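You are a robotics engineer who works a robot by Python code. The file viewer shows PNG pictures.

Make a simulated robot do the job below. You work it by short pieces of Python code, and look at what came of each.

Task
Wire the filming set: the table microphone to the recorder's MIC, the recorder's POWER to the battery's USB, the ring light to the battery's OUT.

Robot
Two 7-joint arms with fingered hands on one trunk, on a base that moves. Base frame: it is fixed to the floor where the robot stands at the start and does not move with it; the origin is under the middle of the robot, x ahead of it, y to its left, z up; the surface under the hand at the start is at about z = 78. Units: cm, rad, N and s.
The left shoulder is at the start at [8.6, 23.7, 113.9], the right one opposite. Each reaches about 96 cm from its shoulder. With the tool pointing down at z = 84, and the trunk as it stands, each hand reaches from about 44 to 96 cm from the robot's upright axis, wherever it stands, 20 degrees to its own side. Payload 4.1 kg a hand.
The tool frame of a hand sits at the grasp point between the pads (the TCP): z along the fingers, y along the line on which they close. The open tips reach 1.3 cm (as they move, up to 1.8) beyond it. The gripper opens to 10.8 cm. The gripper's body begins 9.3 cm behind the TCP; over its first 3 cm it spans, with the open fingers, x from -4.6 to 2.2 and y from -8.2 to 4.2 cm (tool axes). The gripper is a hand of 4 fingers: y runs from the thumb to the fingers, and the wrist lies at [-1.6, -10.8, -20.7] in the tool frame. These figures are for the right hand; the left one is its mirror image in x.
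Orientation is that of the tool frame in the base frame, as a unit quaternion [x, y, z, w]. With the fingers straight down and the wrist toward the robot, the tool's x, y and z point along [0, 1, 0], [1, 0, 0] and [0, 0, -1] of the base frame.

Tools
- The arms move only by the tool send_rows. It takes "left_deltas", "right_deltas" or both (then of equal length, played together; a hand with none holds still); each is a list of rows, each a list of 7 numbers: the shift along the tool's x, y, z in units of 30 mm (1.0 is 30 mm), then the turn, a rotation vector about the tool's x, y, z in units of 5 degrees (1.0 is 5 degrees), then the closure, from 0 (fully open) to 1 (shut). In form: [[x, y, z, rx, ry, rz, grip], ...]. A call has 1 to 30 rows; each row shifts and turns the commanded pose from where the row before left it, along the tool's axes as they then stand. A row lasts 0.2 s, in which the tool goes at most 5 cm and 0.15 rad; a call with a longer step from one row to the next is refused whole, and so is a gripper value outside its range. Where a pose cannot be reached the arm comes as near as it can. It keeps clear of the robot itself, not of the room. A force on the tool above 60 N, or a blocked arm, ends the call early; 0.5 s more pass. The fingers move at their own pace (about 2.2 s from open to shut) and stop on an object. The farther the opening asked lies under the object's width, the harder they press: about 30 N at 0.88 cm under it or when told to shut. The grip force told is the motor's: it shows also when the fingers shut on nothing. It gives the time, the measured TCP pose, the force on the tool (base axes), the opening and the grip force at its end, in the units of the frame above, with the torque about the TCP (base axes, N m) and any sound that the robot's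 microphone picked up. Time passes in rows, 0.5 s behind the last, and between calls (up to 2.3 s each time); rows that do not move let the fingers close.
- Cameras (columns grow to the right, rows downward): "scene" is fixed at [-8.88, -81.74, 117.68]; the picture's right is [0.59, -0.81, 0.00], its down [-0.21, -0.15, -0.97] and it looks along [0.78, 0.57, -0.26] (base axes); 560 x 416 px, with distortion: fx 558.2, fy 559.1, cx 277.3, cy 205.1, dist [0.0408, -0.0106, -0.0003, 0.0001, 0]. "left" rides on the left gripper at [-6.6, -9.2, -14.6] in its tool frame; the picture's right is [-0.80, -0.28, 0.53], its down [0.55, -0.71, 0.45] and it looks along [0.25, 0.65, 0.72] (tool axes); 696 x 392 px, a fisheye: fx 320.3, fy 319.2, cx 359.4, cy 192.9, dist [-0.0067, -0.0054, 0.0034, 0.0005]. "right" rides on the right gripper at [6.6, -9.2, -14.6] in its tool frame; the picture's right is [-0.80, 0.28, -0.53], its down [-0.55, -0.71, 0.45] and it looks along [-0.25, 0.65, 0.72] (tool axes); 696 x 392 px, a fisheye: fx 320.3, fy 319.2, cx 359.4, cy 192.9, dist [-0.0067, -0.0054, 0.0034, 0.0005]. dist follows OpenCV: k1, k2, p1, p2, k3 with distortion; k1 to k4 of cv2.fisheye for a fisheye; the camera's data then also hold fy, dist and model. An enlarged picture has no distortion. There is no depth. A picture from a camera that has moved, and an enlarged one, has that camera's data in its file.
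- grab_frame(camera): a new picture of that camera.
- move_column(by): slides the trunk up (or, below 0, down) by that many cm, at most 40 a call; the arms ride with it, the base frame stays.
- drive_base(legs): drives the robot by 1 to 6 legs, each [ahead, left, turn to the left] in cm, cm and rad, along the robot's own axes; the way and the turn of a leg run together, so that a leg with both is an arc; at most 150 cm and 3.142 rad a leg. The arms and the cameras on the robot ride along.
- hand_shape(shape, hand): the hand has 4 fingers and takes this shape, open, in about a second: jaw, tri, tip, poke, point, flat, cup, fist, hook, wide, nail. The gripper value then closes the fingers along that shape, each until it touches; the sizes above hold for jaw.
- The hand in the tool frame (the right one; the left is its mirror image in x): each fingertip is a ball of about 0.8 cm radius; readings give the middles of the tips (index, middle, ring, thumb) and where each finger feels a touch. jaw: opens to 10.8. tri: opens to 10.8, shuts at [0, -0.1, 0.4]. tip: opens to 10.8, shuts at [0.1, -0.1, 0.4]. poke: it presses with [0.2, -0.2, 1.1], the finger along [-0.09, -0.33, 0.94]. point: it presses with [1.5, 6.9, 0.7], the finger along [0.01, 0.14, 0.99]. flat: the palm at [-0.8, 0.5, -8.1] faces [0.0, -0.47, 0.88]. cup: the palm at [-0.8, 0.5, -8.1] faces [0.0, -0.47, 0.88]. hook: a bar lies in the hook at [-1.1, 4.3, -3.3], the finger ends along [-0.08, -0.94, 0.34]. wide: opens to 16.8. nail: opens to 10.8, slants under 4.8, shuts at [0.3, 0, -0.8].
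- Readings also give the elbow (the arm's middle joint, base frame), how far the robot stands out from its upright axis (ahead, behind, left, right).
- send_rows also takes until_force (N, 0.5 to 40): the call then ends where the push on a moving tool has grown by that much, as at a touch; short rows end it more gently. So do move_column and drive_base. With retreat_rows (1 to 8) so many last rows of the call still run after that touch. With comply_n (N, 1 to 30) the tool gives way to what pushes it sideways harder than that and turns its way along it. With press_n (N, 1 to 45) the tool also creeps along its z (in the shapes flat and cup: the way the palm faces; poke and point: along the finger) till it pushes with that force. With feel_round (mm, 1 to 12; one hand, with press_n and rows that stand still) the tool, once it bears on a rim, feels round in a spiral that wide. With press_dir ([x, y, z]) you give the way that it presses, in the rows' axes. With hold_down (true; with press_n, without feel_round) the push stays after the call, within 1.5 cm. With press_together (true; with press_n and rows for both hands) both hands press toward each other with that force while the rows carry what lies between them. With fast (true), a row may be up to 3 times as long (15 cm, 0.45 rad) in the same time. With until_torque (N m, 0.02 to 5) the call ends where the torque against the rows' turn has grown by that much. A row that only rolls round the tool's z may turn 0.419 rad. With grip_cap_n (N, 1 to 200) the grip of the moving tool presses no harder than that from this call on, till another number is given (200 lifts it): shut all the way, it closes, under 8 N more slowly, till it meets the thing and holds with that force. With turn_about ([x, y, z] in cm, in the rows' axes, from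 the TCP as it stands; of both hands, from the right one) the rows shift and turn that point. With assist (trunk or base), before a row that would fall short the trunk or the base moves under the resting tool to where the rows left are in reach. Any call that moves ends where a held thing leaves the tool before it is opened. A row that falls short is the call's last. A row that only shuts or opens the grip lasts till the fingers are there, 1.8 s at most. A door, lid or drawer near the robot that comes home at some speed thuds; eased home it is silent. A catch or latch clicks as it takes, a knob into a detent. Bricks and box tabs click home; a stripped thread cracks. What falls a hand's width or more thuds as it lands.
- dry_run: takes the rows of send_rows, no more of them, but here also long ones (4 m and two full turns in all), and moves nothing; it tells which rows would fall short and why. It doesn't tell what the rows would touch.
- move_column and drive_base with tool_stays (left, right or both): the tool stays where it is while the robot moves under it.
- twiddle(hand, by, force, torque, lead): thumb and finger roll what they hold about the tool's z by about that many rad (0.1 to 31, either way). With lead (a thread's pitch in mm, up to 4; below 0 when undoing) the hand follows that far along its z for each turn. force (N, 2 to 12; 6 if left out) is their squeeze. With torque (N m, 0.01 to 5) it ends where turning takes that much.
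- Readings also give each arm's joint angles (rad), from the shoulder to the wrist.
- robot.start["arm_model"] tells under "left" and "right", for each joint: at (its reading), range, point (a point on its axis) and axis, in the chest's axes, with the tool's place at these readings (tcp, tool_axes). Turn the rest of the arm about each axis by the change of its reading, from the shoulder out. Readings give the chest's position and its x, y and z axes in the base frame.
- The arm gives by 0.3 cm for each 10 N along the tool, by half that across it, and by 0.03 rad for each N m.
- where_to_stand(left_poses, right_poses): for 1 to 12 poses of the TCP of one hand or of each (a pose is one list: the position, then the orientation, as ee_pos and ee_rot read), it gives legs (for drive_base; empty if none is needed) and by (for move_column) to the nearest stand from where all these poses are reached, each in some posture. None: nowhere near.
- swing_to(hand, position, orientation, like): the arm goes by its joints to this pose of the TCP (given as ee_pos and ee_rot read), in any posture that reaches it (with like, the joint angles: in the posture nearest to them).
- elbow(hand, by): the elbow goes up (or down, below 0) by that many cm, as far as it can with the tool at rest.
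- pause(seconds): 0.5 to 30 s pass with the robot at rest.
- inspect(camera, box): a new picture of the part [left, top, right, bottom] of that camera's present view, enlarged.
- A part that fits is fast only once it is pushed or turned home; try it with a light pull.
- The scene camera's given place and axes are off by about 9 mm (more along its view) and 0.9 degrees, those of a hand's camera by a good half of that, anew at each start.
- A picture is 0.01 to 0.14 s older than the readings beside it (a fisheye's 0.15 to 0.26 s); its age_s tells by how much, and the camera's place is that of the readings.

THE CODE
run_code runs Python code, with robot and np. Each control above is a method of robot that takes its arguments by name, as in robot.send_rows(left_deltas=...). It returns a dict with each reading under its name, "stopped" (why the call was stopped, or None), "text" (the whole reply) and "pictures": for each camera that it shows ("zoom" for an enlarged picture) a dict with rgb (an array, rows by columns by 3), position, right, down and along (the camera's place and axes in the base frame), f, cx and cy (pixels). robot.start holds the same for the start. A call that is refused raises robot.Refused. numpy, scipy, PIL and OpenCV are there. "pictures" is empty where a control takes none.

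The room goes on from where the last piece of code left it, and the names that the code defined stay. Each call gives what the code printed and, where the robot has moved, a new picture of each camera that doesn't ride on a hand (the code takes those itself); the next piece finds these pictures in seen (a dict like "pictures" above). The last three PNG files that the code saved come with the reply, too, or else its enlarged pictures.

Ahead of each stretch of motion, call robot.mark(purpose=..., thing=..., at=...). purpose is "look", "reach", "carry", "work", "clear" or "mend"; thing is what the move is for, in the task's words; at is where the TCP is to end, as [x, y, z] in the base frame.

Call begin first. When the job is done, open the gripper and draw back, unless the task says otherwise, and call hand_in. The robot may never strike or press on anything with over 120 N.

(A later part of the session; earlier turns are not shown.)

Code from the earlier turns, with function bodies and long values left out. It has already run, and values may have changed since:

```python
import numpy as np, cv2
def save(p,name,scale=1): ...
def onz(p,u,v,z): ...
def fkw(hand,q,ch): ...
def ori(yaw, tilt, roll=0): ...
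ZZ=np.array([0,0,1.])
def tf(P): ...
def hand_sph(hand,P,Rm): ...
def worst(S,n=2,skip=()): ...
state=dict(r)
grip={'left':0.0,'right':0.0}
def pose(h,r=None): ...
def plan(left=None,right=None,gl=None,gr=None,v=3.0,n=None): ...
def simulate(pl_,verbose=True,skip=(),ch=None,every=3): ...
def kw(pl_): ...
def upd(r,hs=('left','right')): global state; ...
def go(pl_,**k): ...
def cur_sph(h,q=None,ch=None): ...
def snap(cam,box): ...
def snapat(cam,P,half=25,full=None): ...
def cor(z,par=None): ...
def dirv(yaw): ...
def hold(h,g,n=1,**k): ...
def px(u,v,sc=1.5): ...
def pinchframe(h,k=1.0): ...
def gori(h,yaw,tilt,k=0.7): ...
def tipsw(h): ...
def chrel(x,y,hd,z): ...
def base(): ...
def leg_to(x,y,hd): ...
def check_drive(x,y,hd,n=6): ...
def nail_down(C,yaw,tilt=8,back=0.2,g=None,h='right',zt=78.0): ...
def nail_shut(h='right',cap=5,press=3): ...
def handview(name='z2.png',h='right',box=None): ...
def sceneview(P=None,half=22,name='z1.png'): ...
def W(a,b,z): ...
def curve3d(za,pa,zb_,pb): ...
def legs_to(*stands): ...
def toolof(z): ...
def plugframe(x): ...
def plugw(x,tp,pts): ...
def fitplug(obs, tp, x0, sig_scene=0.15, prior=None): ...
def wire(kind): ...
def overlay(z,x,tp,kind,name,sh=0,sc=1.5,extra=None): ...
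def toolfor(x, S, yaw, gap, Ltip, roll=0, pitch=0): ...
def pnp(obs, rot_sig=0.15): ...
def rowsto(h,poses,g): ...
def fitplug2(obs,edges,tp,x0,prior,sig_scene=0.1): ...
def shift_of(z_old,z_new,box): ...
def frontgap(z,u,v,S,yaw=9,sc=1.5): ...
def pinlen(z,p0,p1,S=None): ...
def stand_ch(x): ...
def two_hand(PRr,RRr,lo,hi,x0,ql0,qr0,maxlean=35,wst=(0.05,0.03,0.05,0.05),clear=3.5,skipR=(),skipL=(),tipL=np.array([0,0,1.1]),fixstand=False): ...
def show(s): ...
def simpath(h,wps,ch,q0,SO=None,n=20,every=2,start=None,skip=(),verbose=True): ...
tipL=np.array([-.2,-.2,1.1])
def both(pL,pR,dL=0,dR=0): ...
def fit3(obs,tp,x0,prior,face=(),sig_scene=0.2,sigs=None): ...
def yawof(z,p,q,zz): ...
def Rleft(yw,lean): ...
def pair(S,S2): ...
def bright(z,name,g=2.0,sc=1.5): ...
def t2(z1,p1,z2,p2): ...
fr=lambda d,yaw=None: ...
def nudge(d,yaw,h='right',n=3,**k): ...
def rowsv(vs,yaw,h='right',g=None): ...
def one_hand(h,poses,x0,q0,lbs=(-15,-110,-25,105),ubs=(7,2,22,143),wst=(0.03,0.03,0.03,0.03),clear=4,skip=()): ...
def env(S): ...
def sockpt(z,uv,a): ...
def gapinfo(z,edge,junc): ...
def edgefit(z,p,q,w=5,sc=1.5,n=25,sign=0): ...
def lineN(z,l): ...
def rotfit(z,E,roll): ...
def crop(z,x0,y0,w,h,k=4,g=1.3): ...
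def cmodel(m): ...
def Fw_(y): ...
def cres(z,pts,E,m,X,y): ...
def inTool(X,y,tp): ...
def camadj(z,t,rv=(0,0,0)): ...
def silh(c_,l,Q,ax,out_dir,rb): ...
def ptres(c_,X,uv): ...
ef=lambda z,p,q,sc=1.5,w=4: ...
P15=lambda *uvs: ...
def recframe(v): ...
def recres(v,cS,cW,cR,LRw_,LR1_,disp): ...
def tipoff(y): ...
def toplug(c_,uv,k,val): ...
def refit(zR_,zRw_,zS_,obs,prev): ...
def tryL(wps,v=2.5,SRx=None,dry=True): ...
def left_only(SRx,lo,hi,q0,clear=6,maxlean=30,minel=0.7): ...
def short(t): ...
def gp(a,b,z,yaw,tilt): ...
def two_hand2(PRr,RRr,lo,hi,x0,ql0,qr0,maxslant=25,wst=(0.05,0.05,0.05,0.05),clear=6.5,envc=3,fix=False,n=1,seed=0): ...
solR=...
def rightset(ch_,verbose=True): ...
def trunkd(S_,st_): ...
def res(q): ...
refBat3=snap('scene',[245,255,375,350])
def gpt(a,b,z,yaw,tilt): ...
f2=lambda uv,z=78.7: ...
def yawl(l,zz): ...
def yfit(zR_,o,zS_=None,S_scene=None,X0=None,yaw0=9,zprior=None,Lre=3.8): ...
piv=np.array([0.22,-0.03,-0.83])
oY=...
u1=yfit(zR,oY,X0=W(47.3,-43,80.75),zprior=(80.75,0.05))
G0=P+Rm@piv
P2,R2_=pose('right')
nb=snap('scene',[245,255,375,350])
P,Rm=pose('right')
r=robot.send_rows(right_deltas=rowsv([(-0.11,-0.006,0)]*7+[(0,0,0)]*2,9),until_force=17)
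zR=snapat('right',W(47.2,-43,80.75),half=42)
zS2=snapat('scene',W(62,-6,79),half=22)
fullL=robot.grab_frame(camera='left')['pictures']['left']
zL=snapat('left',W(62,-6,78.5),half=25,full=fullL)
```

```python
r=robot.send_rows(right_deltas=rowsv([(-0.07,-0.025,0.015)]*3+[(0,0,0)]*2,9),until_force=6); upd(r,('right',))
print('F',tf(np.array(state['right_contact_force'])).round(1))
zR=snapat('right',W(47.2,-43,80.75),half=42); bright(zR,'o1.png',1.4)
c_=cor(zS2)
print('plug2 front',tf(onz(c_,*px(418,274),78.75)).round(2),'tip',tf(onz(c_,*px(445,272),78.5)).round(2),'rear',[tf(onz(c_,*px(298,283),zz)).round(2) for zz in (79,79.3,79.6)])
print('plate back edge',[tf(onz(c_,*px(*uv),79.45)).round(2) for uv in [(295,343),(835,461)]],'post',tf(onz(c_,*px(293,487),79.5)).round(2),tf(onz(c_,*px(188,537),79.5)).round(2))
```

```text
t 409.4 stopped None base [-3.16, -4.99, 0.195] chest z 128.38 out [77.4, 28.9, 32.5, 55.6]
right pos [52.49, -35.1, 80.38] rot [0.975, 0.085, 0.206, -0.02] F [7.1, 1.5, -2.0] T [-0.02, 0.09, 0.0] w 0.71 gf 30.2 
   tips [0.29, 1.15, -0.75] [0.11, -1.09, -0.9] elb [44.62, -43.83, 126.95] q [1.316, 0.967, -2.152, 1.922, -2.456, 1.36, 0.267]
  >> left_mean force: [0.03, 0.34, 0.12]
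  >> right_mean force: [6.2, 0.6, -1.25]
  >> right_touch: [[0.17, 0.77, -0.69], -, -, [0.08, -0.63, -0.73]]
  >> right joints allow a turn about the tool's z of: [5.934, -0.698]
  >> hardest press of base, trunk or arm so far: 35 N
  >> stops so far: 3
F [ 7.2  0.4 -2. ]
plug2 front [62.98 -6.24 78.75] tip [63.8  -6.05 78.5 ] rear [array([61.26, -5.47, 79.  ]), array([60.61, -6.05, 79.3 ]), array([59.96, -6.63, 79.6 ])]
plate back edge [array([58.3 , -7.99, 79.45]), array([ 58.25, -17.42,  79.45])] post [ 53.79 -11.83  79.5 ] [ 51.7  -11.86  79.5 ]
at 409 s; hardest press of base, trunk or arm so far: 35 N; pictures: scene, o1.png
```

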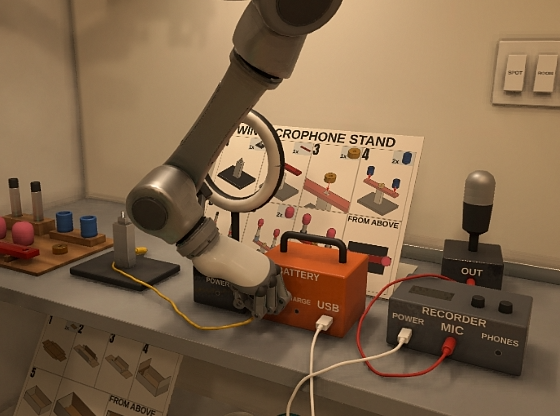

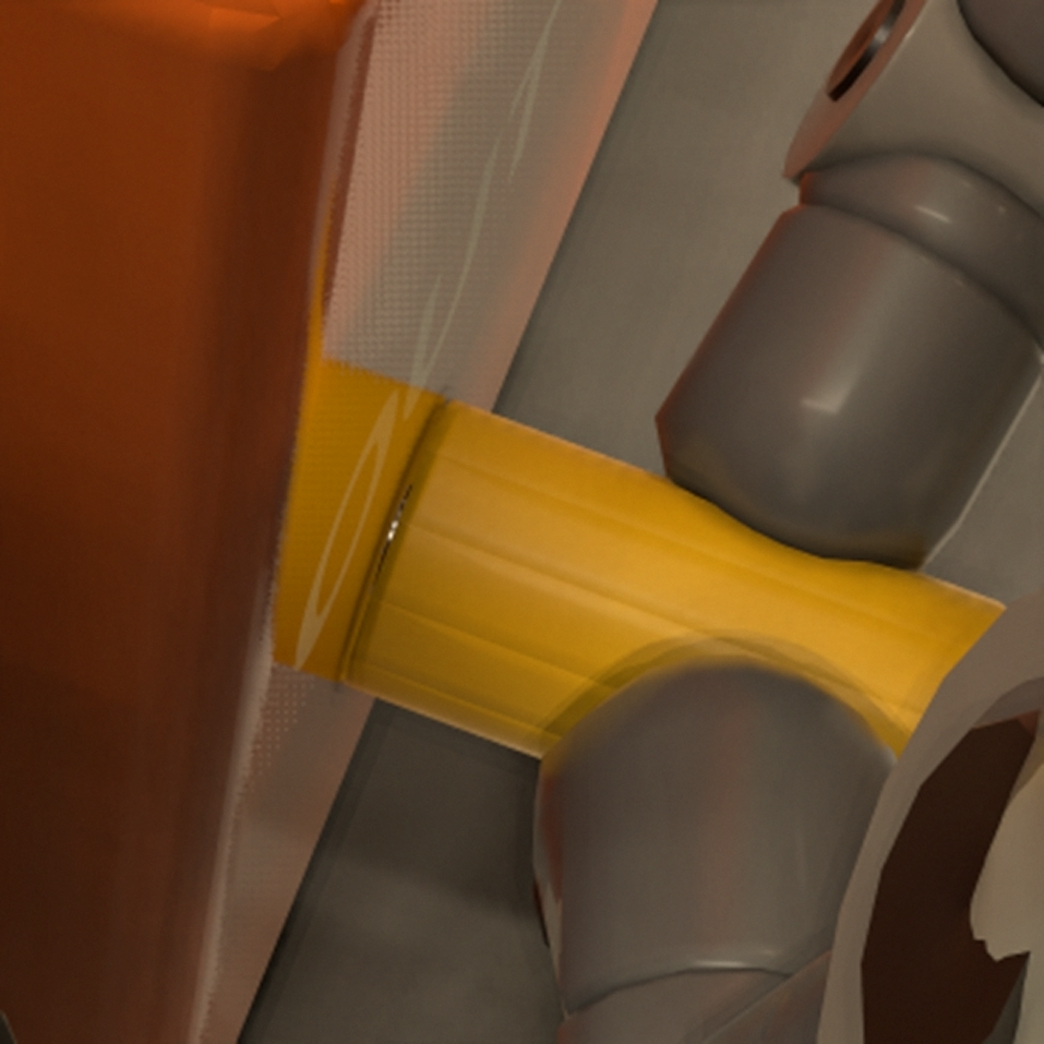

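```python
P,Rm=pose('right')
robot.mark(purpose='clear',thing="let go of the yellow plug in the battery",at=[float(x) for x in P+W(0.1,0,0)])
r=robot.send_rows(right_deltas=rowsv([(0.25,0,-0.04)],9)+[[0,0,0,0,0,0,0.78]]); grip['right']=0.78; upd(r,('right',))
zR=snapat('right',W(47.2,-43,80.75),half=42); bright(zR,'o1.png',1.4)
for t_ in (4,8,12):
    Pp,Rp=gp(61.4,-6.3,79.15,11,t_); print(t_,worst(hand_sph('right',Pp,Rp),3,('table',)))
stY=np.array([3,-7,9,128.3]); chY=stand_ch(stY)
PRr,RRr=gp(46.3,-33.8,80.95,9,24)
solR2=two_hand2(PRr,RRr,np.array([55,-31,84.6]),np.array([57.0,-29.9,84.6]),stY,solR[2]['y'][4:11],np.array([1.3,0.75,-2.1,2.0,-2.35,1.55,0.45]),fix=True,maxslant=15)
s=solR2[0]; show(s); print('    tip',tf(s['PL']+s['RL']@tipL).round(1),'z',tf(s['RL'][:,2]).round(2))
SRr=cur_sph('right',s['y'][11:],chY); qh=s['y'][4:11]; qL=np.array(state['left_joint angles'])
for f in np.linspace(0,1,11):
    q=qL+(qh-qL)*f; S_=cur_sph('left',q,chY); print(round(f,1),tf(fkw('left',q,chY)[0]).round(0),'elb',tf(S_[22,:3]).round(0),worst(S_,2),pair(S_,SRr))
```

```text
t 411.1 stopped None base [-3.16, -4.99, 0.195] chest z 128.37 out [77.3, 28.9, 32.5, 55.6]
right pos [52.44, -35.08, 80.45] rot [0.975, 0.085, 0.206, -0.02] F [-0.3, -0.5, 0.0] T [0.01, -0.04, 0.01] w 2.51 gf 0.0 
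   tips [0.06, 2.01, -0.66] [-0.02, -2.13, -0.86] elb [44.62, -43.83, 126.95] q [1.316, 0.967, -2.152, 1.918, -2.456, 1.358, 0.265]
  >> right joints allow a turn about the tool's z of: [5.934, -0.698]
  >> hardest press of base, trunk or arm so far: 35 N
  >> stops so far: 3
4 [(1.0, 'standbase', 7), (2.5, 'post', 8), (4.9, 'cup1', 11)]
8 [(0.8, 'standbase', 7), (2.0, 'post', 8), (5.0, 'cup1', 11)]
12 [(0.5, 'standbase', 7), (1.5, 'post', 8), (5.1, 'cup1', 11)]
0.0 stand [  3.  -7.   9. 128.] L [ 57.5 -29.6  85.6] lean 15 ytool [ 0.1 -0.9  0.4] LR (6.5, 17, 16) [(2.6, 'ringpole', 0), (2.8, 'ring', 2), (3.0, 'post', 16)] [(4.5, 'ring', 6)] 
    ql [ 0.9   0.11 -0.97  1.16  1.77 -0.85 -0.77] elb [ 42.  14. 106.] qr [ 1.27  0.67 -2.06  1.99 -2.34  1.62  0.46] elb [ 47. -45. 121.]
    tip [ 57.  -29.9  84.6] z [-0.31 -0.42 -0.85]
0.0 [ 75. -20. 141.] elb [ 46.  19. 149.] [(13.1, 'wall', 7), (13.9, 'lamp', 15)] (33.5, 18, 18)
0.1 [ 75. -20. 134.] elb [ 48.  18. 145.] [(12.3, 'wall', 7), (15.5, 'lwall', 22)] (31.0, 16, 22)
0.2 [ 75. -21. 127.] elb [ 49.  18. 141.] [(12.0, 'wall', 8), (16.1, 'lwall', 22)] (28.5, 16, 22)
0.3 [ 75. -22. 121.] elb [ 50.  17. 136.] [(12.2, 'wall', 8), (16.5, 'lwall', 22)] (26.5, 16, 22)
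0.4 [ 74. -23. 115.] elb [ 51.  17. 132.] [(11.8, 'card', 0), (13.0, 'wall', 8)] (25.0, 1, 22)
0.5 [ 72. -24. 109.] elb [ 50.  17. 127.] [(7.4, 'card', 7), (13.7, 'wall', 15)] (23.5, 16, 24)
0.6 [ 70. -25. 103.] elb [ 50.  16. 122.] [(4.9, 'card', 7), (13.1, 'ring', 9)] (20.1, 9, 17)
0.7 [ 67. -26.  98.] elb [ 49.  16. 118.] [(4.6, 'card', 7), (10.6, 'ring', 9)] (16.7, 9, 16)
0.8 [ 64. -27.  94.] elb [ 47.  15. 114.] [(4.9, 'card', 7), (8.1, 'ring', 0)] (12.9, 16, 17)
0.9 [ 61. -28.  89.] elb [ 45.  15. 110.] [(4.7, 'card', 15), (5.2, 'ring', 1)] (9.1, 16, 17)
1.0 [ 58. -30.  86.] elb [ 42.  14. 106.] [(0.9, 'ringbase', 9), (2.6, 'ringpole', 0)] (6.5, 16, 17)
at 411 s; hardest press of base, trunk or arm so far: 35 N; pictures: scene, o1.png
```

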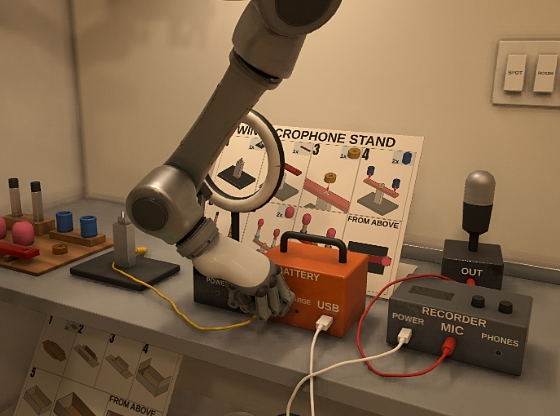

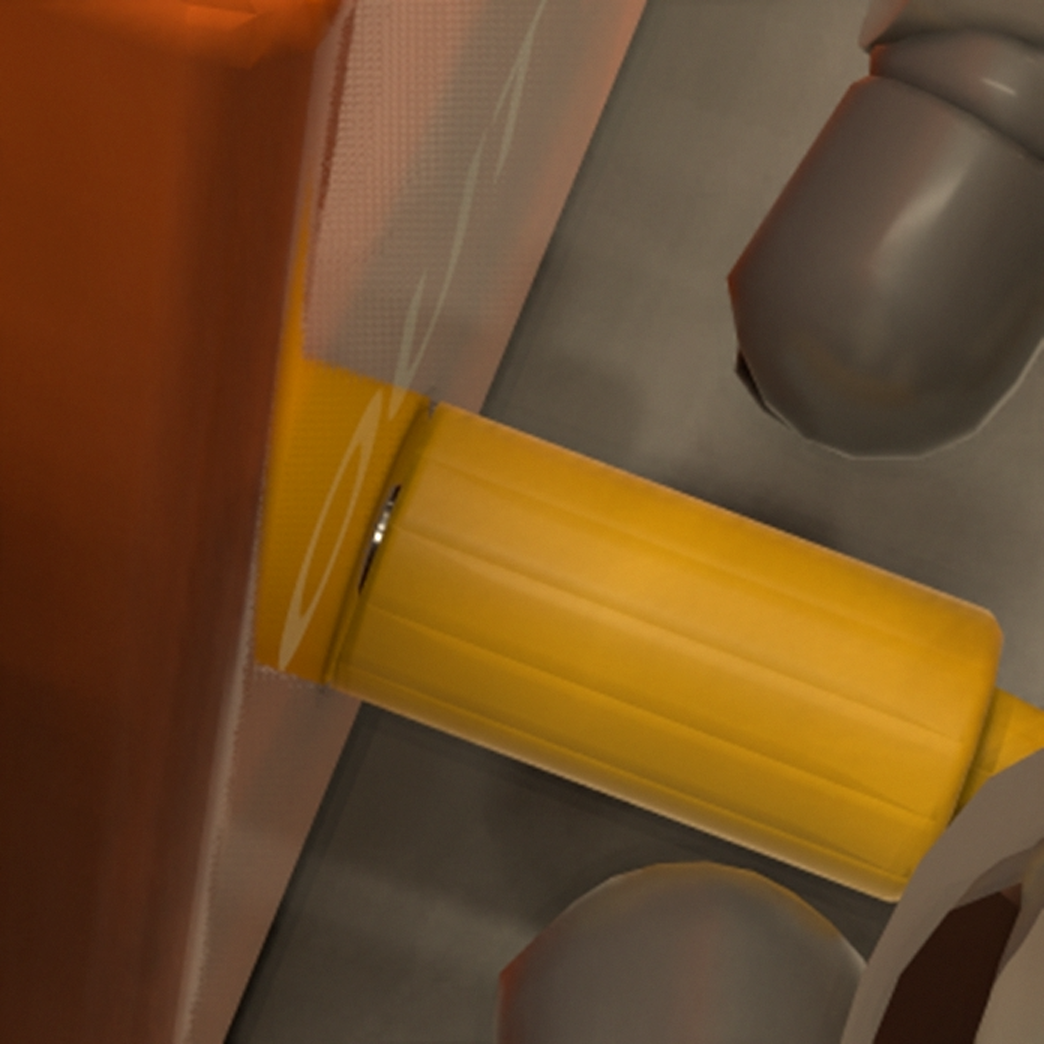

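```python
P,Rm=pose('right')
wps=[(P+W(-1.0,0,2.0),Rm),gp(43,-38,89.5,10,23),gp(43,-22,96.5,12,18),gp(49,-2,97.5,13,12)]
pl=plan(right=wps,v=2.8); qs=simulate(pl,every=3,skip=('table',)); t=short(robot.dry_run(**kw(pl))['text']); print(t)
b0=base(); s0=np.r_[tf([b0[0],b0[1],0])[:2],np.degrees(b0[2]),state['chest position'][2]]; s1=np.array([3,-7,9,s0[3]]); mn=99
for f in np.linspace(0,1,5):
    c2_=stand_ch(s0+(s1-s0)*f); a_=worst(cur_sph('right',qs['right'],c2_),1,('table',)); b_=worst(cur_sph('left',qs['left'],c2_),1,('table',)); mn=min(mn,a_[0][0],b_[0][0]); print(f,tf(fkw('right',qs['right'],c2_)[0]).round(0),a_,b_)
if t=='OK' and mn>2.5:
    robot.mark(purpose='reach',thing="yellow lead's second barrel plug",at=[float(x) for x in W(61.4,-6.3,79)])
    go(pl); r=robot.drive_base(legs=legs_to((3,-7,9))); upd(r)
    print(tf(pose('right')[0]).round(1),tf([*base()[:2],0]).round(1))
    fullR=robot.grab_frame(camera='right')['pictures']['right']; save(fullR,'o3.png',1.5)
    zR=snapat('right',W(61,-6.3,79.1),half=30,full=fullR); bright(zR,'o1.png',1.3)
    zS2=snapat('scene',W(62,-6,79),half=22); bright(zS2,'o2.png',1.3)
```

```text
0  r [ 52. -35.  80.] e0.0 elb[ 45. -44. 127.] [(1.0, 'bat', 0), (1.8, 'ringbase', 9)] LR 33.5
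3  r [ 50. -34.  86.] e0.0 elb[ 45. -44. 130.] [(3.2, 'bat', 0), (4.1, 'ringbase', 9)] LR 33.4
6  r [ 48. -28.  91.] e0.0 elb[ 46. -41. 133.] [(6.4, 'bat', 0), (6.6, 'ring', 16)] LR 33.1
9  r [ 46. -21.  94.] e0.0 elb[ 48. -35. 134.] [(8.9, 'ring', 0), (10.2, 'ringpole', 0)] LR 27.3
12  r [ 46. -13.  96.] e0.0 elb[ 49. -28. 134.] [(8.4, 'ring', 1), (9.7, 'post', 9)] LR 21.7
15  r [47. -4. 96.] e0.0 elb[ 49. -22. 133.] [(7.2, 'post', 9), (10.8, 'ring', 1)] LR 17.4
18  r [48.  3. 97.] e0.0 elb[ 47. -16. 132.] [(6.1, 'post', 0), (15.9, 'ring', 1)] LR 15.0
20  r [49.  6. 97.] e0.0 elb[ 47. -14. 131.] [(6.7, 'post', 0), (17.2, 'ring', 22)] LR 14.6
q end {'right': array([ 1.64,  0.26, -1.71,  1.46, -1.7 ,  1.77, -0.02])}
OK
0.0 [49. -2. 97.] [(7.2, 'post', 0)] [(10.8, 'lwall', 22)]
0.25 [51. -3. 97.] [(6.4, 'post', 0)] [(11.8, 'lwall', 22)]
0.5 [52. -4. 97.] [(6.0, 'post', 0)] [(12.9, 'lwall', 22)]
0.75 [54. -5. 97.] [(5.9, 'post', 0)] [(13.9, 'lwall', 22)]
1.0 [56. -6. 97.] [(6.1, 'post', 0)] [(13.1, 'wall', 7)]
t 415.9 stopped None base [-3.16, -4.99, 0.195] chest z 128.32 out [77.3, 28.9, 32.7, 30.8]
right pos [48.71, 5.71, 96.54] rot [0.988, 0.114, 0.106, -0.012] F [-0.5, -0.6, 0.6] T [0.01, -0.01, 0.02] w 2.51 gf 0.1 
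   tips [0.06, 2.01, -0.66] [-0.02, -2.13, -0.86] elb [46.49, -13.33, 132.7] q [1.679, 0.255, -1.752, 1.482, -1.665, 1.735, 0.009]
  >> right joints allow a turn about the tool's z of: [3.316, -4.363]
  >> hardest press of base, trunk or arm so far: 35 N
  >> stops so far: 3
  err right [-0.03  0.01 -0.1 ] [ 0.03 -0.24  0.16]
t 417.7 stopped None base [3.89, -6.7, 0.154] chest z 128.33 out [77.2, 28.9, 32.7, 30.8]
left pos [77.69, -8.11, 139.98] rot [0.889, 0.444, 0.077, 0.086] F [0.1, 0.2, 0.3] T [0.0, -0.01, -0.01] w 0.05 gf 0.1 
   tips [-0.28, 0.13, 0.32] [-0.63, -0.3, -4.45] elb [42.26, 25.58, 149.44] q [2.004, 0.595, -1.335, 1.374, 1.578, -0.948, 0.538]
right pos [56.21, 2.24, 96.58] rot [0.99, 0.093, 0.104, -0.01] F [1.0, 0.8, -0.8] T [-0.04, 0.0, 0.0] w 2.51 gf 0.0 
   tips [0.06, 2.01, -0.66] [-0.02, -2.13, -0.86] elb [53.52, -17.04, 132.57] q [1.679, 0.258, -1.751, 1.484, -1.662, 1.735, 0.005]
  >> hardest press of base, trunk or arm so far: 35 N
  >> stops so far: 3
[55.9 -6.6 96.6] [ 2.8 -7.2  0. ]
at 418 s; hardest press of base, trunk or arm so far: 35 N; pictures: scene, o3.png, o1.png, o2.png
```

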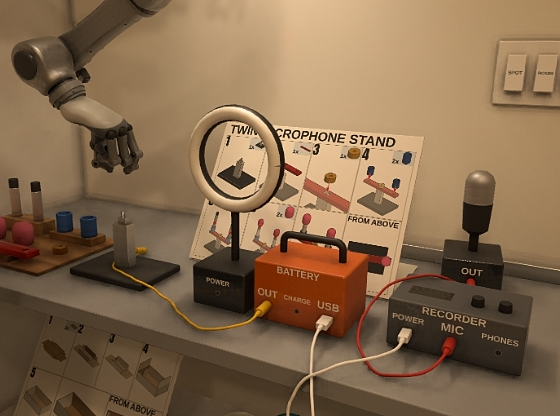

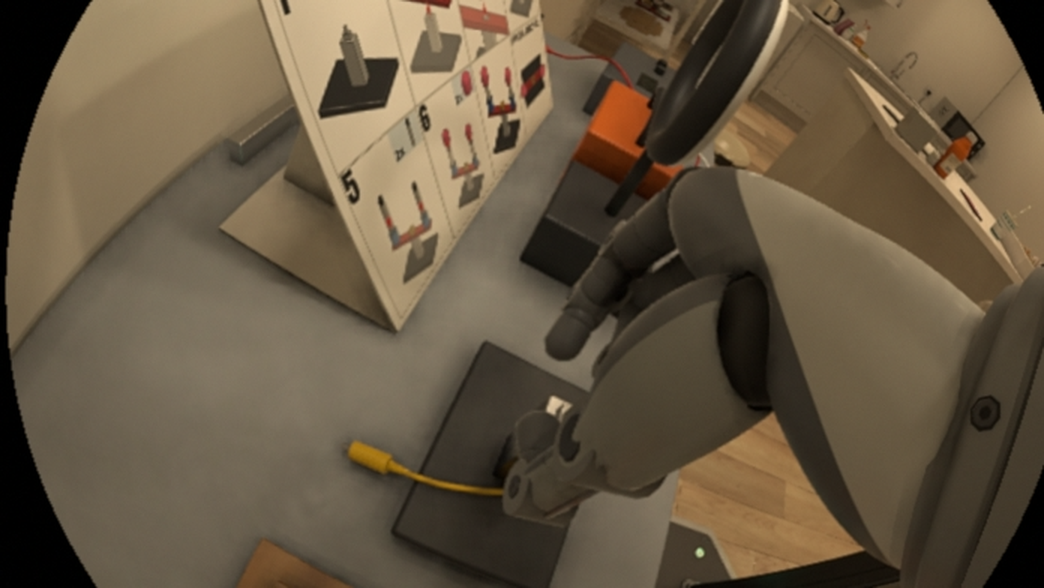

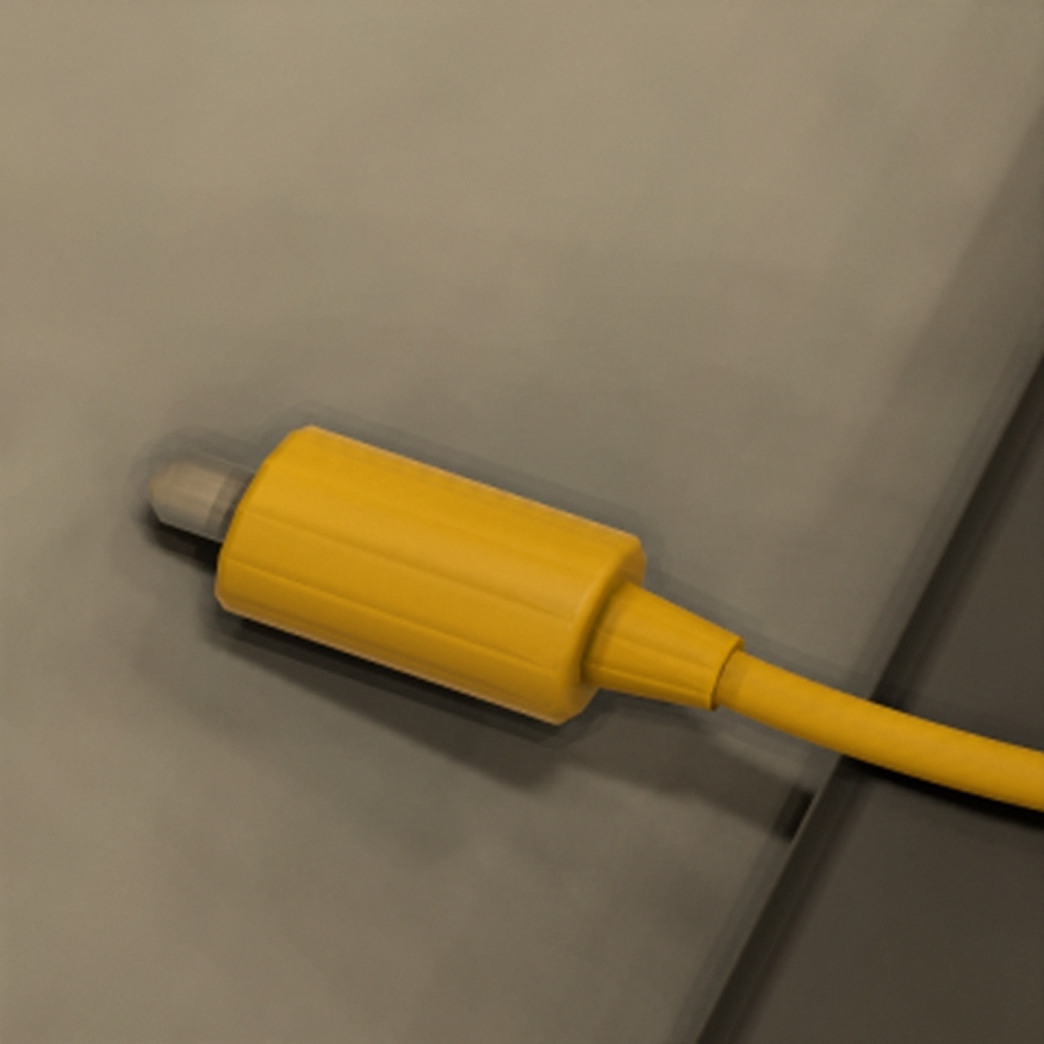

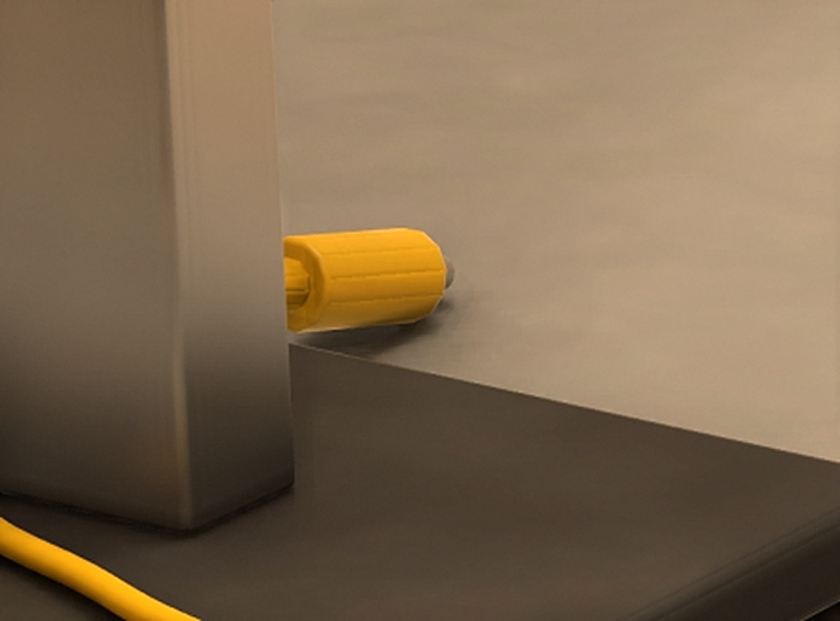

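```python
Xf,e1=t2(zR,(268,518),zS2,(408,275)); Xr,e2=t2(zR,(606,632),zS2,(295,283)); print(tf(Xf).round(2),e1,tf(Xr).round(2),e2)
ax=(Xf-Xr); print(np.linalg.norm(ax).round(2),'yaw',np.degrees(np.arctan2(ax[1],ax[0])).round(1),'pitch',np.degrees(np.arcsin(ax[2]/np.linalg.norm(ax))).round(1))
oY=dict(edges=dict(far=((325,430),(625,531)),near=((240,614),(545,721))),corners=[(312,425),(226,610)],r=0.69)
u2=yfit(zR,oY,X0=Xf,yaw0=15,zprior=(78.73,0.02))
c_=cor(zR); print('plate edge',tf(onz(c_,*px(835,765),79.3)).round(2))
```

```text
[63.13 -5.86 78.61] 0.05 [60.44 -6.02 79.32] 0.1
2.79 yaw 12.4 pitch -14.8
front [63.08 -5.81 78.73] yaw,pitch [ 10.1 -18.7] [2.  7.1] r 0.701 res [ 0.5 -0.   0.4 -0.   0.1 -0.3  0.   1.1  0. ]
plate edge [58.34 -5.8  79.3 ]
at 418 s; hardest press of base, trunk or arm so far: 35 N; pictures: none, as the robot has not moved
```

```python
Gy=W(61.5,-5.92,79.05); Rg=ori(10.5,8); P,Rm=pose('right'); midT=np.array([0.02,-0.06,-0.76])
Ph=Gy+[0,0,2.3]-Rg@midT
pl=plan(right=[(Ph+W(-0.8,0,9),Rg),(Ph+W(0,0,3),Rg),(Ph,Rg)],v=1.8); qs=simulate(pl,every=3,skip=('table',)); t=short(robot.dry_run(**kw(pl))['text']); print(t)
if t=='OK':
    go(pl)
    zR=snapat('right',Gy+[0,0,0.6],half=60); bright(zR,'o1.png',1.3)
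    zS=snap('scene',[90,190,190,265]); bright(zS,'o2.png',1.3)
```

```text
0  r [56.  2. 97.] e0.0 elb[ 54. -17. 132.] [(5.8, 'post', 0), (12.7, 'ring', 1)] LR 13.6
3  r [59.  3. 94.] e0.0 elb[ 53. -16. 130.] [(4.3, 'post', 7), (13.0, 'cup1', 9)] LR 15.3
6  r [61.  4. 89.] e0.0 elb[ 53. -15. 127.] [(3.0, 'post', 7), (9.4, 'cup1', 9)] LR 18.3
9  r [62.  4. 84.] e0.0 elb[ 52. -14. 123.] [(2.3, 'post', 8), (5.3, 'standbase', 9)] LR 22.0
12  r [62.  4. 81.] e0.0 elb[ 51. -13. 120.] [(2.3, 'post', 8), (2.7, 'standbase', 9)] LR 24.1
q end {'right': array([ 1.42,  0.05, -1.87,  0.92, -1.78,  1.55, -0.3 ])}
OK
t 420.5 stopped None base [3.87, -6.69, 0.154] chest z 128.33 out [77.3, 28.9, 32.7, 31.5]
right pos [61.82, 3.63, 80.62] rot [0.993, 0.093, 0.069, -0.004] F [0.5, -0.4, -0.1] T [0.02, -0.01, 0.01] w 2.51 gf 0.0 
   tips [0.06, 2.01, -0.66] [-0.02, -2.13, -0.86] elb [50.78, -12.89, 120.45] q [1.426, 0.052, -1.869, 0.937, -1.778, 1.56, -0.291]
  >> right joints allow a turn about the tool's z of: [3.316, -2.094]
  >> hardest press of base, trunk or arm so far: 35 N
  >> stops so far: 3
  err right [ 0.06 -0.1   0.03] [-0.29  0.02  0.18]
at 420 s; hardest press of base, trunk or arm so far: 35 N; pictures: scene, o1.png, o2.png
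```

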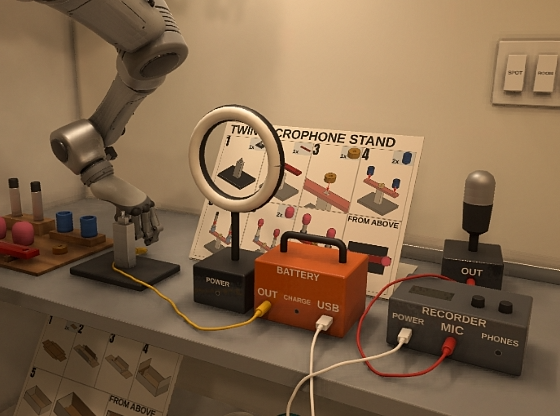

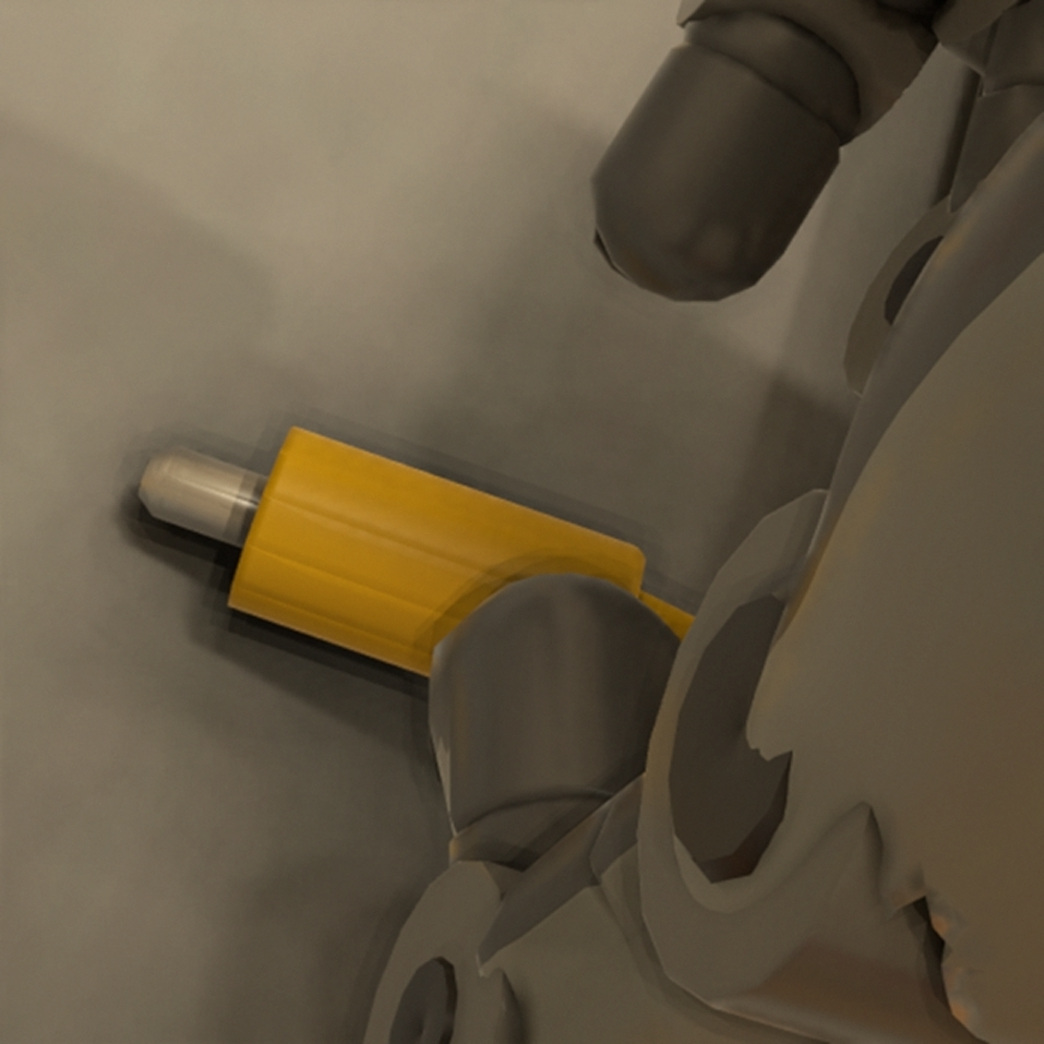

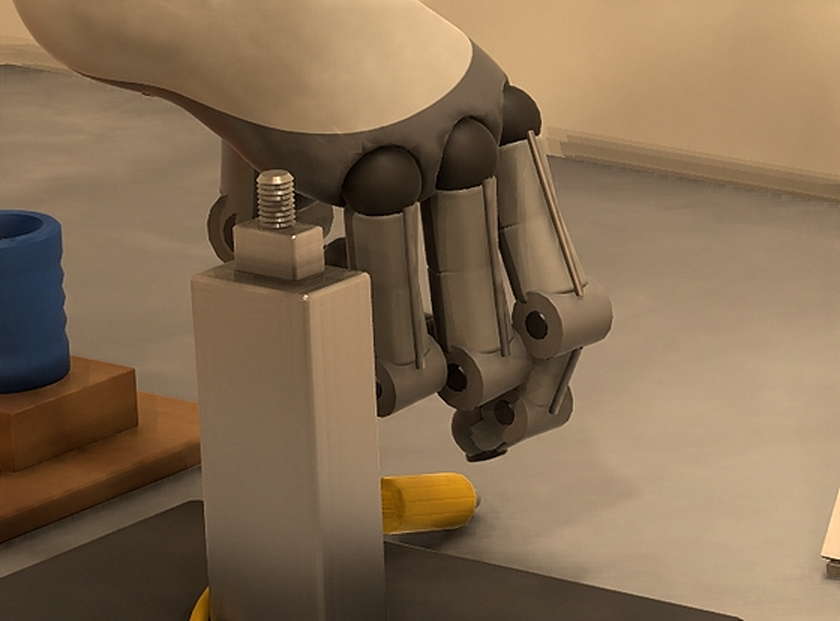

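```python
c_=cor(zR); front=onz(c_,*px(262,516),78.72); rear=onz(c_,*px(602,638),79.4); yY=np.degrees(np.arctan2(*(front-rear)[[1,0]])); print(tf(front).round(2),tf(rear).round(2),yY.round(1))
zb=tipsw('right')[[0,3]].mean(0)[2]+toolof(zR)[0][2]-pose('right')[0][2]
bi,bt=[onz(c_,*px(*uv),zb) for uv in [(700,195),(557,700)]]
off=fr((bi+bt)/2-front,yY); print('mid rel front',off.round(2),'pinch yaw',np.degrees(np.arctan2(*(bt-bi)[[1,0]]))-90)
P,Rm=pose('right'); mid=tipsw('right')[[0,3]].mean(0); midT=Rm.T@(mid-P)
G=mid+(-1.62-off[0])*dirv(yY)-off[1]*np.cross(ZZ,dirv(yY)); G[2]=78.95; Pg=G-Rm@midT
pl=plan(right=[(Pg+[0,0,1.5],Rm),(Pg,Rm)],n=7); t=short(robot.dry_run(**kw(pl))['text']); print(t)
if t=='OK' and np.linalg.norm((Pg-P)[:2])<0.9:
    go(pl,until_force=3); print(tf(tipsw('right')).round(2))
    zR=snapat('right',Gy,half=50); bright(zR,'o1.png',1.4)
    zS=snapat('scene',W(62,-6,79.3),half=22); bright(zS,'o2.png',1.3)
```

```text
[63.3  -5.57 78.72] [60.75 -5.65 79.4 ] 10.7
mid rel front [-1.64 -0.41  2.75] pinch yaw 11.783611813580592
OK
t 422.3 stopped None base [3.87, -6.69, 0.154] chest z 128.33 out [77.3, 28.9, 32.7, 31.7]
right pos [61.86, 4.1, 78.15] rot [0.993, 0.092, 0.069, -0.005] F [0.6, -0.7, 0.2] T [0.01, 0.02, 0.03] w 2.51 gf 0.1 
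   tips [0.06, 2.01, -0.66] [-0.02, -2.13, -0.86] elb [49.59, -12.3, 118.84] q [1.381, 0.007, -1.885, 0.85, -1.798, 1.532, -0.318]
  >> right joints allow a turn about the tool's z of: [3.316, -2.094]
  >> hardest press of base, trunk or arm so far: 35 N
  >> stops so far: 3
  err right [ 0.09  0.06 -0.04] [ 0.12  0.01 -0.11]
[[61.76 -7.64 78.82]
 [60.17 -5.29 83.  ]
 [58.28 -5.07 83.77]
 [61.54 -3.5  78.99]]
at 422 s; hardest press of base, trunk or arm so far: 35 N; pictures: scene, o1.png, o2.png
```

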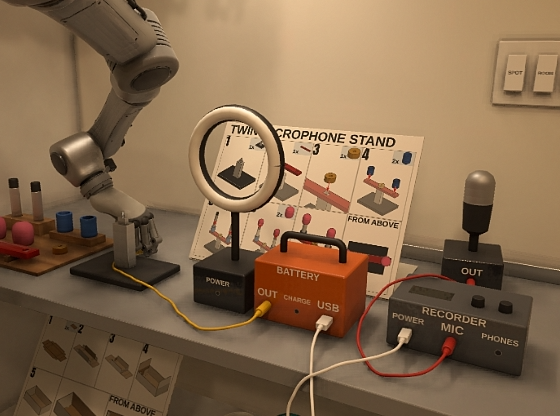

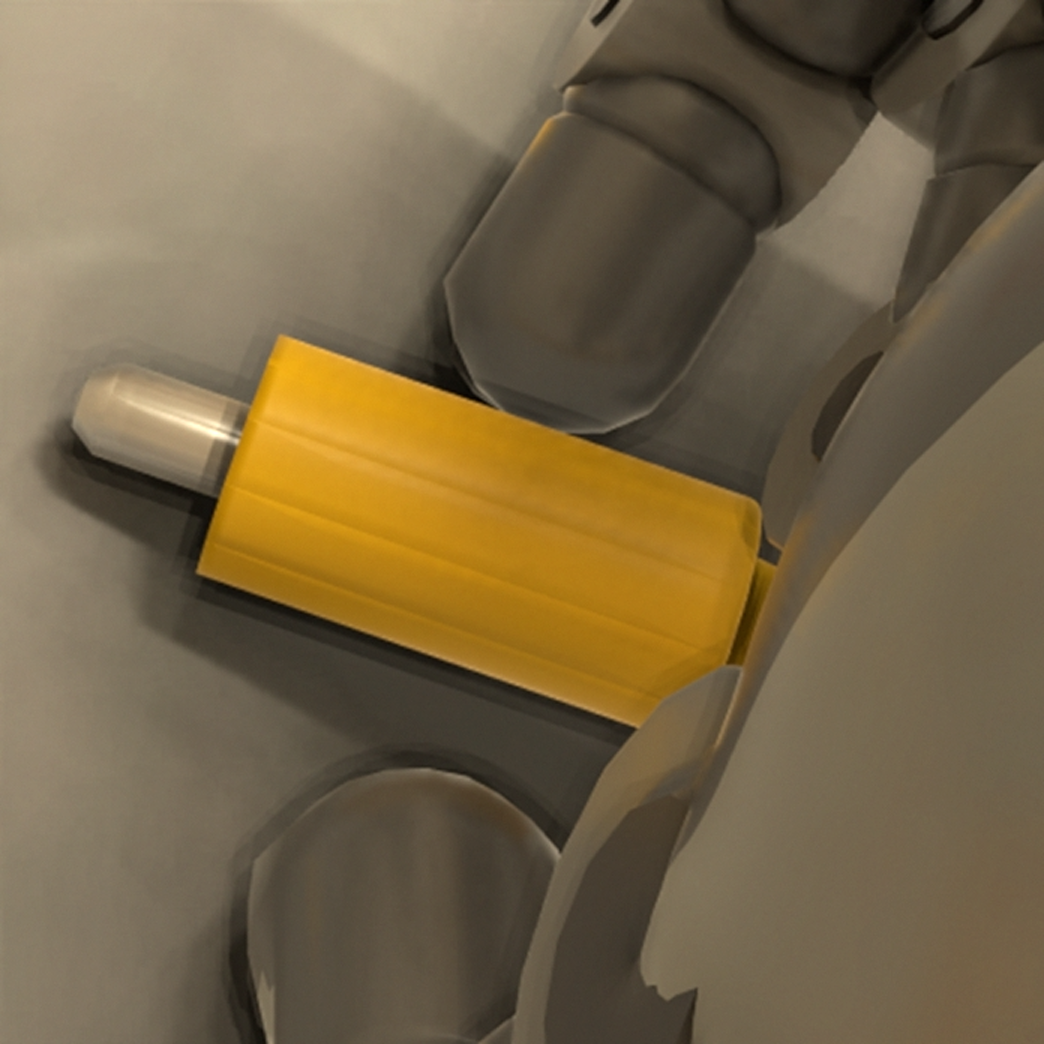

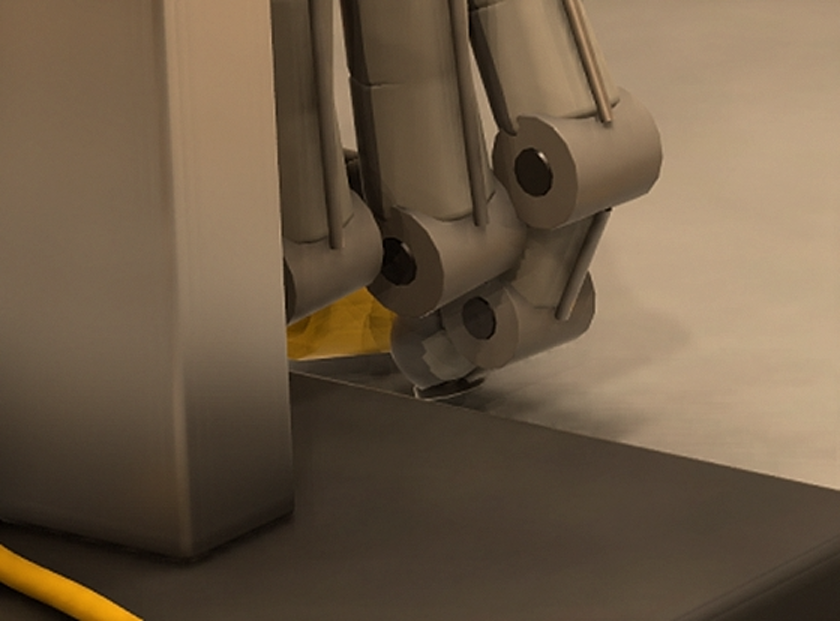

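```python
r=robot.send_rows(right_deltas=[[0,0,0,0,0,0,1.]]*4,grip_cap_n=9); grip['right']=1.; upd(r,('right',)); print(tf(tipsw('right')[[0,3]]).round(2))
zR=snapat('right',Gy,half=50); bright(zR,'o1.png',1.4); zY2=zR
P,Rm=pose('right')
w4=[(P+[0,0,3],Rm),gp(60.5,-5,88.5,10,16),gp(54,-3.5,95,10,34),gp(46,-7,95,10,40),gp(43.5,-19,90,9,34),gp(43.3,-30,84.5,9,25),gp(44.2,-33.8,80.9,8,22)]
pl=plan(right=w4,n=30); qs=simulate(pl,every=2,skip=('table',)); print(short(robot.dry_run(**kw(pl))['text']))
```

```text
t 424.3 stopped None base [3.87, -6.69, 0.154] chest z 128.33 out [77.3, 28.9, 32.7, 31.7]
right pos [61.87, 4.09, 78.16] rot [0.993, 0.092, 0.07, -0.005] F [-0.5, 0.0, -1.1] T [0.0, 0.01, -0.01] w 1.01 gf 9.2 
   tips [0.28, 1.23, -0.8] [0.1, -1.22, -0.84] elb [49.59, -12.3, 118.84] q [1.381, 0.007, -1.885, 0.85, -1.798, 1.532, -0.318]
  >> left_mean force: [-0.17, 0.05, 0.08]
  >> right_mean force: [-0.12, -0.04, 0.08]
  >> right_touch: [[0.26, 0.7, -0.9], -, -, [0.18, -0.65, -0.99]]
  >> right joints allow a turn about the tool's z of: [3.316, -2.094]
  >> hardest press of base, trunk or arm so far: 35 N
  >> stops so far: 3
[[61.95 -6.86 78.99]
 [61.7  -4.42 79.  ]]
0  r [62.  4. 78.] e0.0 elb[ 50. -12. 118.] [(0.7, 'standbase', 7), (2.5, 'post', 8)] LR 26.2
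2  r [62.  4. 81.] e0.0 elb[ 51. -13. 120.] [(2.5, 'post', 8), (2.9, 'standbase', 9)] LR 24.3
4  r [61.  4. 85.] e0.0 elb[ 52. -13. 124.] [(2.0, 'post', 8), (6.3, 'standbase', 9)] LR 21.0
6  r [60.  5. 89.] e0.0 elb[ 52. -13. 127.] [(2.1, 'post', 7), (8.5, 'cup1', 9)] LR 17.9
8  r [58.  5. 92.] e0.0 elb[ 52. -12. 129.] [(2.0, 'post', 7), (10.9, 'cup1', 9)] LR 15.6
10  r [54.  5. 94.] e0.0 elb[ 51. -10. 130.] [(3.5, 'post', 7), (13.4, 'cup1', 9)] LR 15.0
12  r [50.  3. 94.] e0.0 elb[ 50.  -9. 130.] [(3.5, 'post', 0), (14.7, 'standbase', 7)] LR 15.7
14  r [47.  1. 94.] e0.0 elb[ 50.  -9. 129.] [(4.7, 'post', 0), (14.9, 'standbase', 9)] LR 16.3
16  r [47. -4. 93.] e0.0 elb[ 52. -12. 128.] [(5.4, 'post', 0), (13.0, 'ring', 1)] LR 16.6
18  r [46. -7. 91.] e0.0 elb[ 53. -14. 127.] [(5.4, 'post', 9), (11.5, 'ring', 1)] LR 17.6
20  r [ 46. -11.  90.] e0.0 elb[ 53. -17. 126.] [(7.1, 'post', 9), (9.4, 'ringbase', 0)] LR 18.9
22  r [ 46. -15.  88.] e0.0 elb[ 54. -20. 126.] [(6.3, 'ringbase', 0), (8.5, 'ring', 22)] LR 20.2
24  r [ 47. -19.  86.] e0.0 elb[ 55. -23. 126.] [(4.5, 'ringbase', 0), (7.2, 'ring', 24)] LR 21.6
26  r [ 48. -22.  84.] e0.0 elb[ 55. -26. 126.] [(3.8, 'ringbase', 0), (5.7, 'ring', 24)] LR 23.4
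28  r [ 49. -25.  81.] e0.0 elb[ 55. -29. 125.] [(3.2, 'ringbase', 0), (4.4, 'ring', 24)] LR 25.3
30  r [ 49. -26.  80.] e0.0 elb[ 55. -30. 125.] [(2.9, 'ringbase', 0), (3.9, 'ring', 24)] LR 26.3
q end {'right': array([ 1.43,  0.5 , -2.3 ,  1.99, -2.19,  1.44,  0.67])}
OK
at 424 s; hardest press of base, trunk or arm so far: 35 N; pictures: scene, o1.png
```

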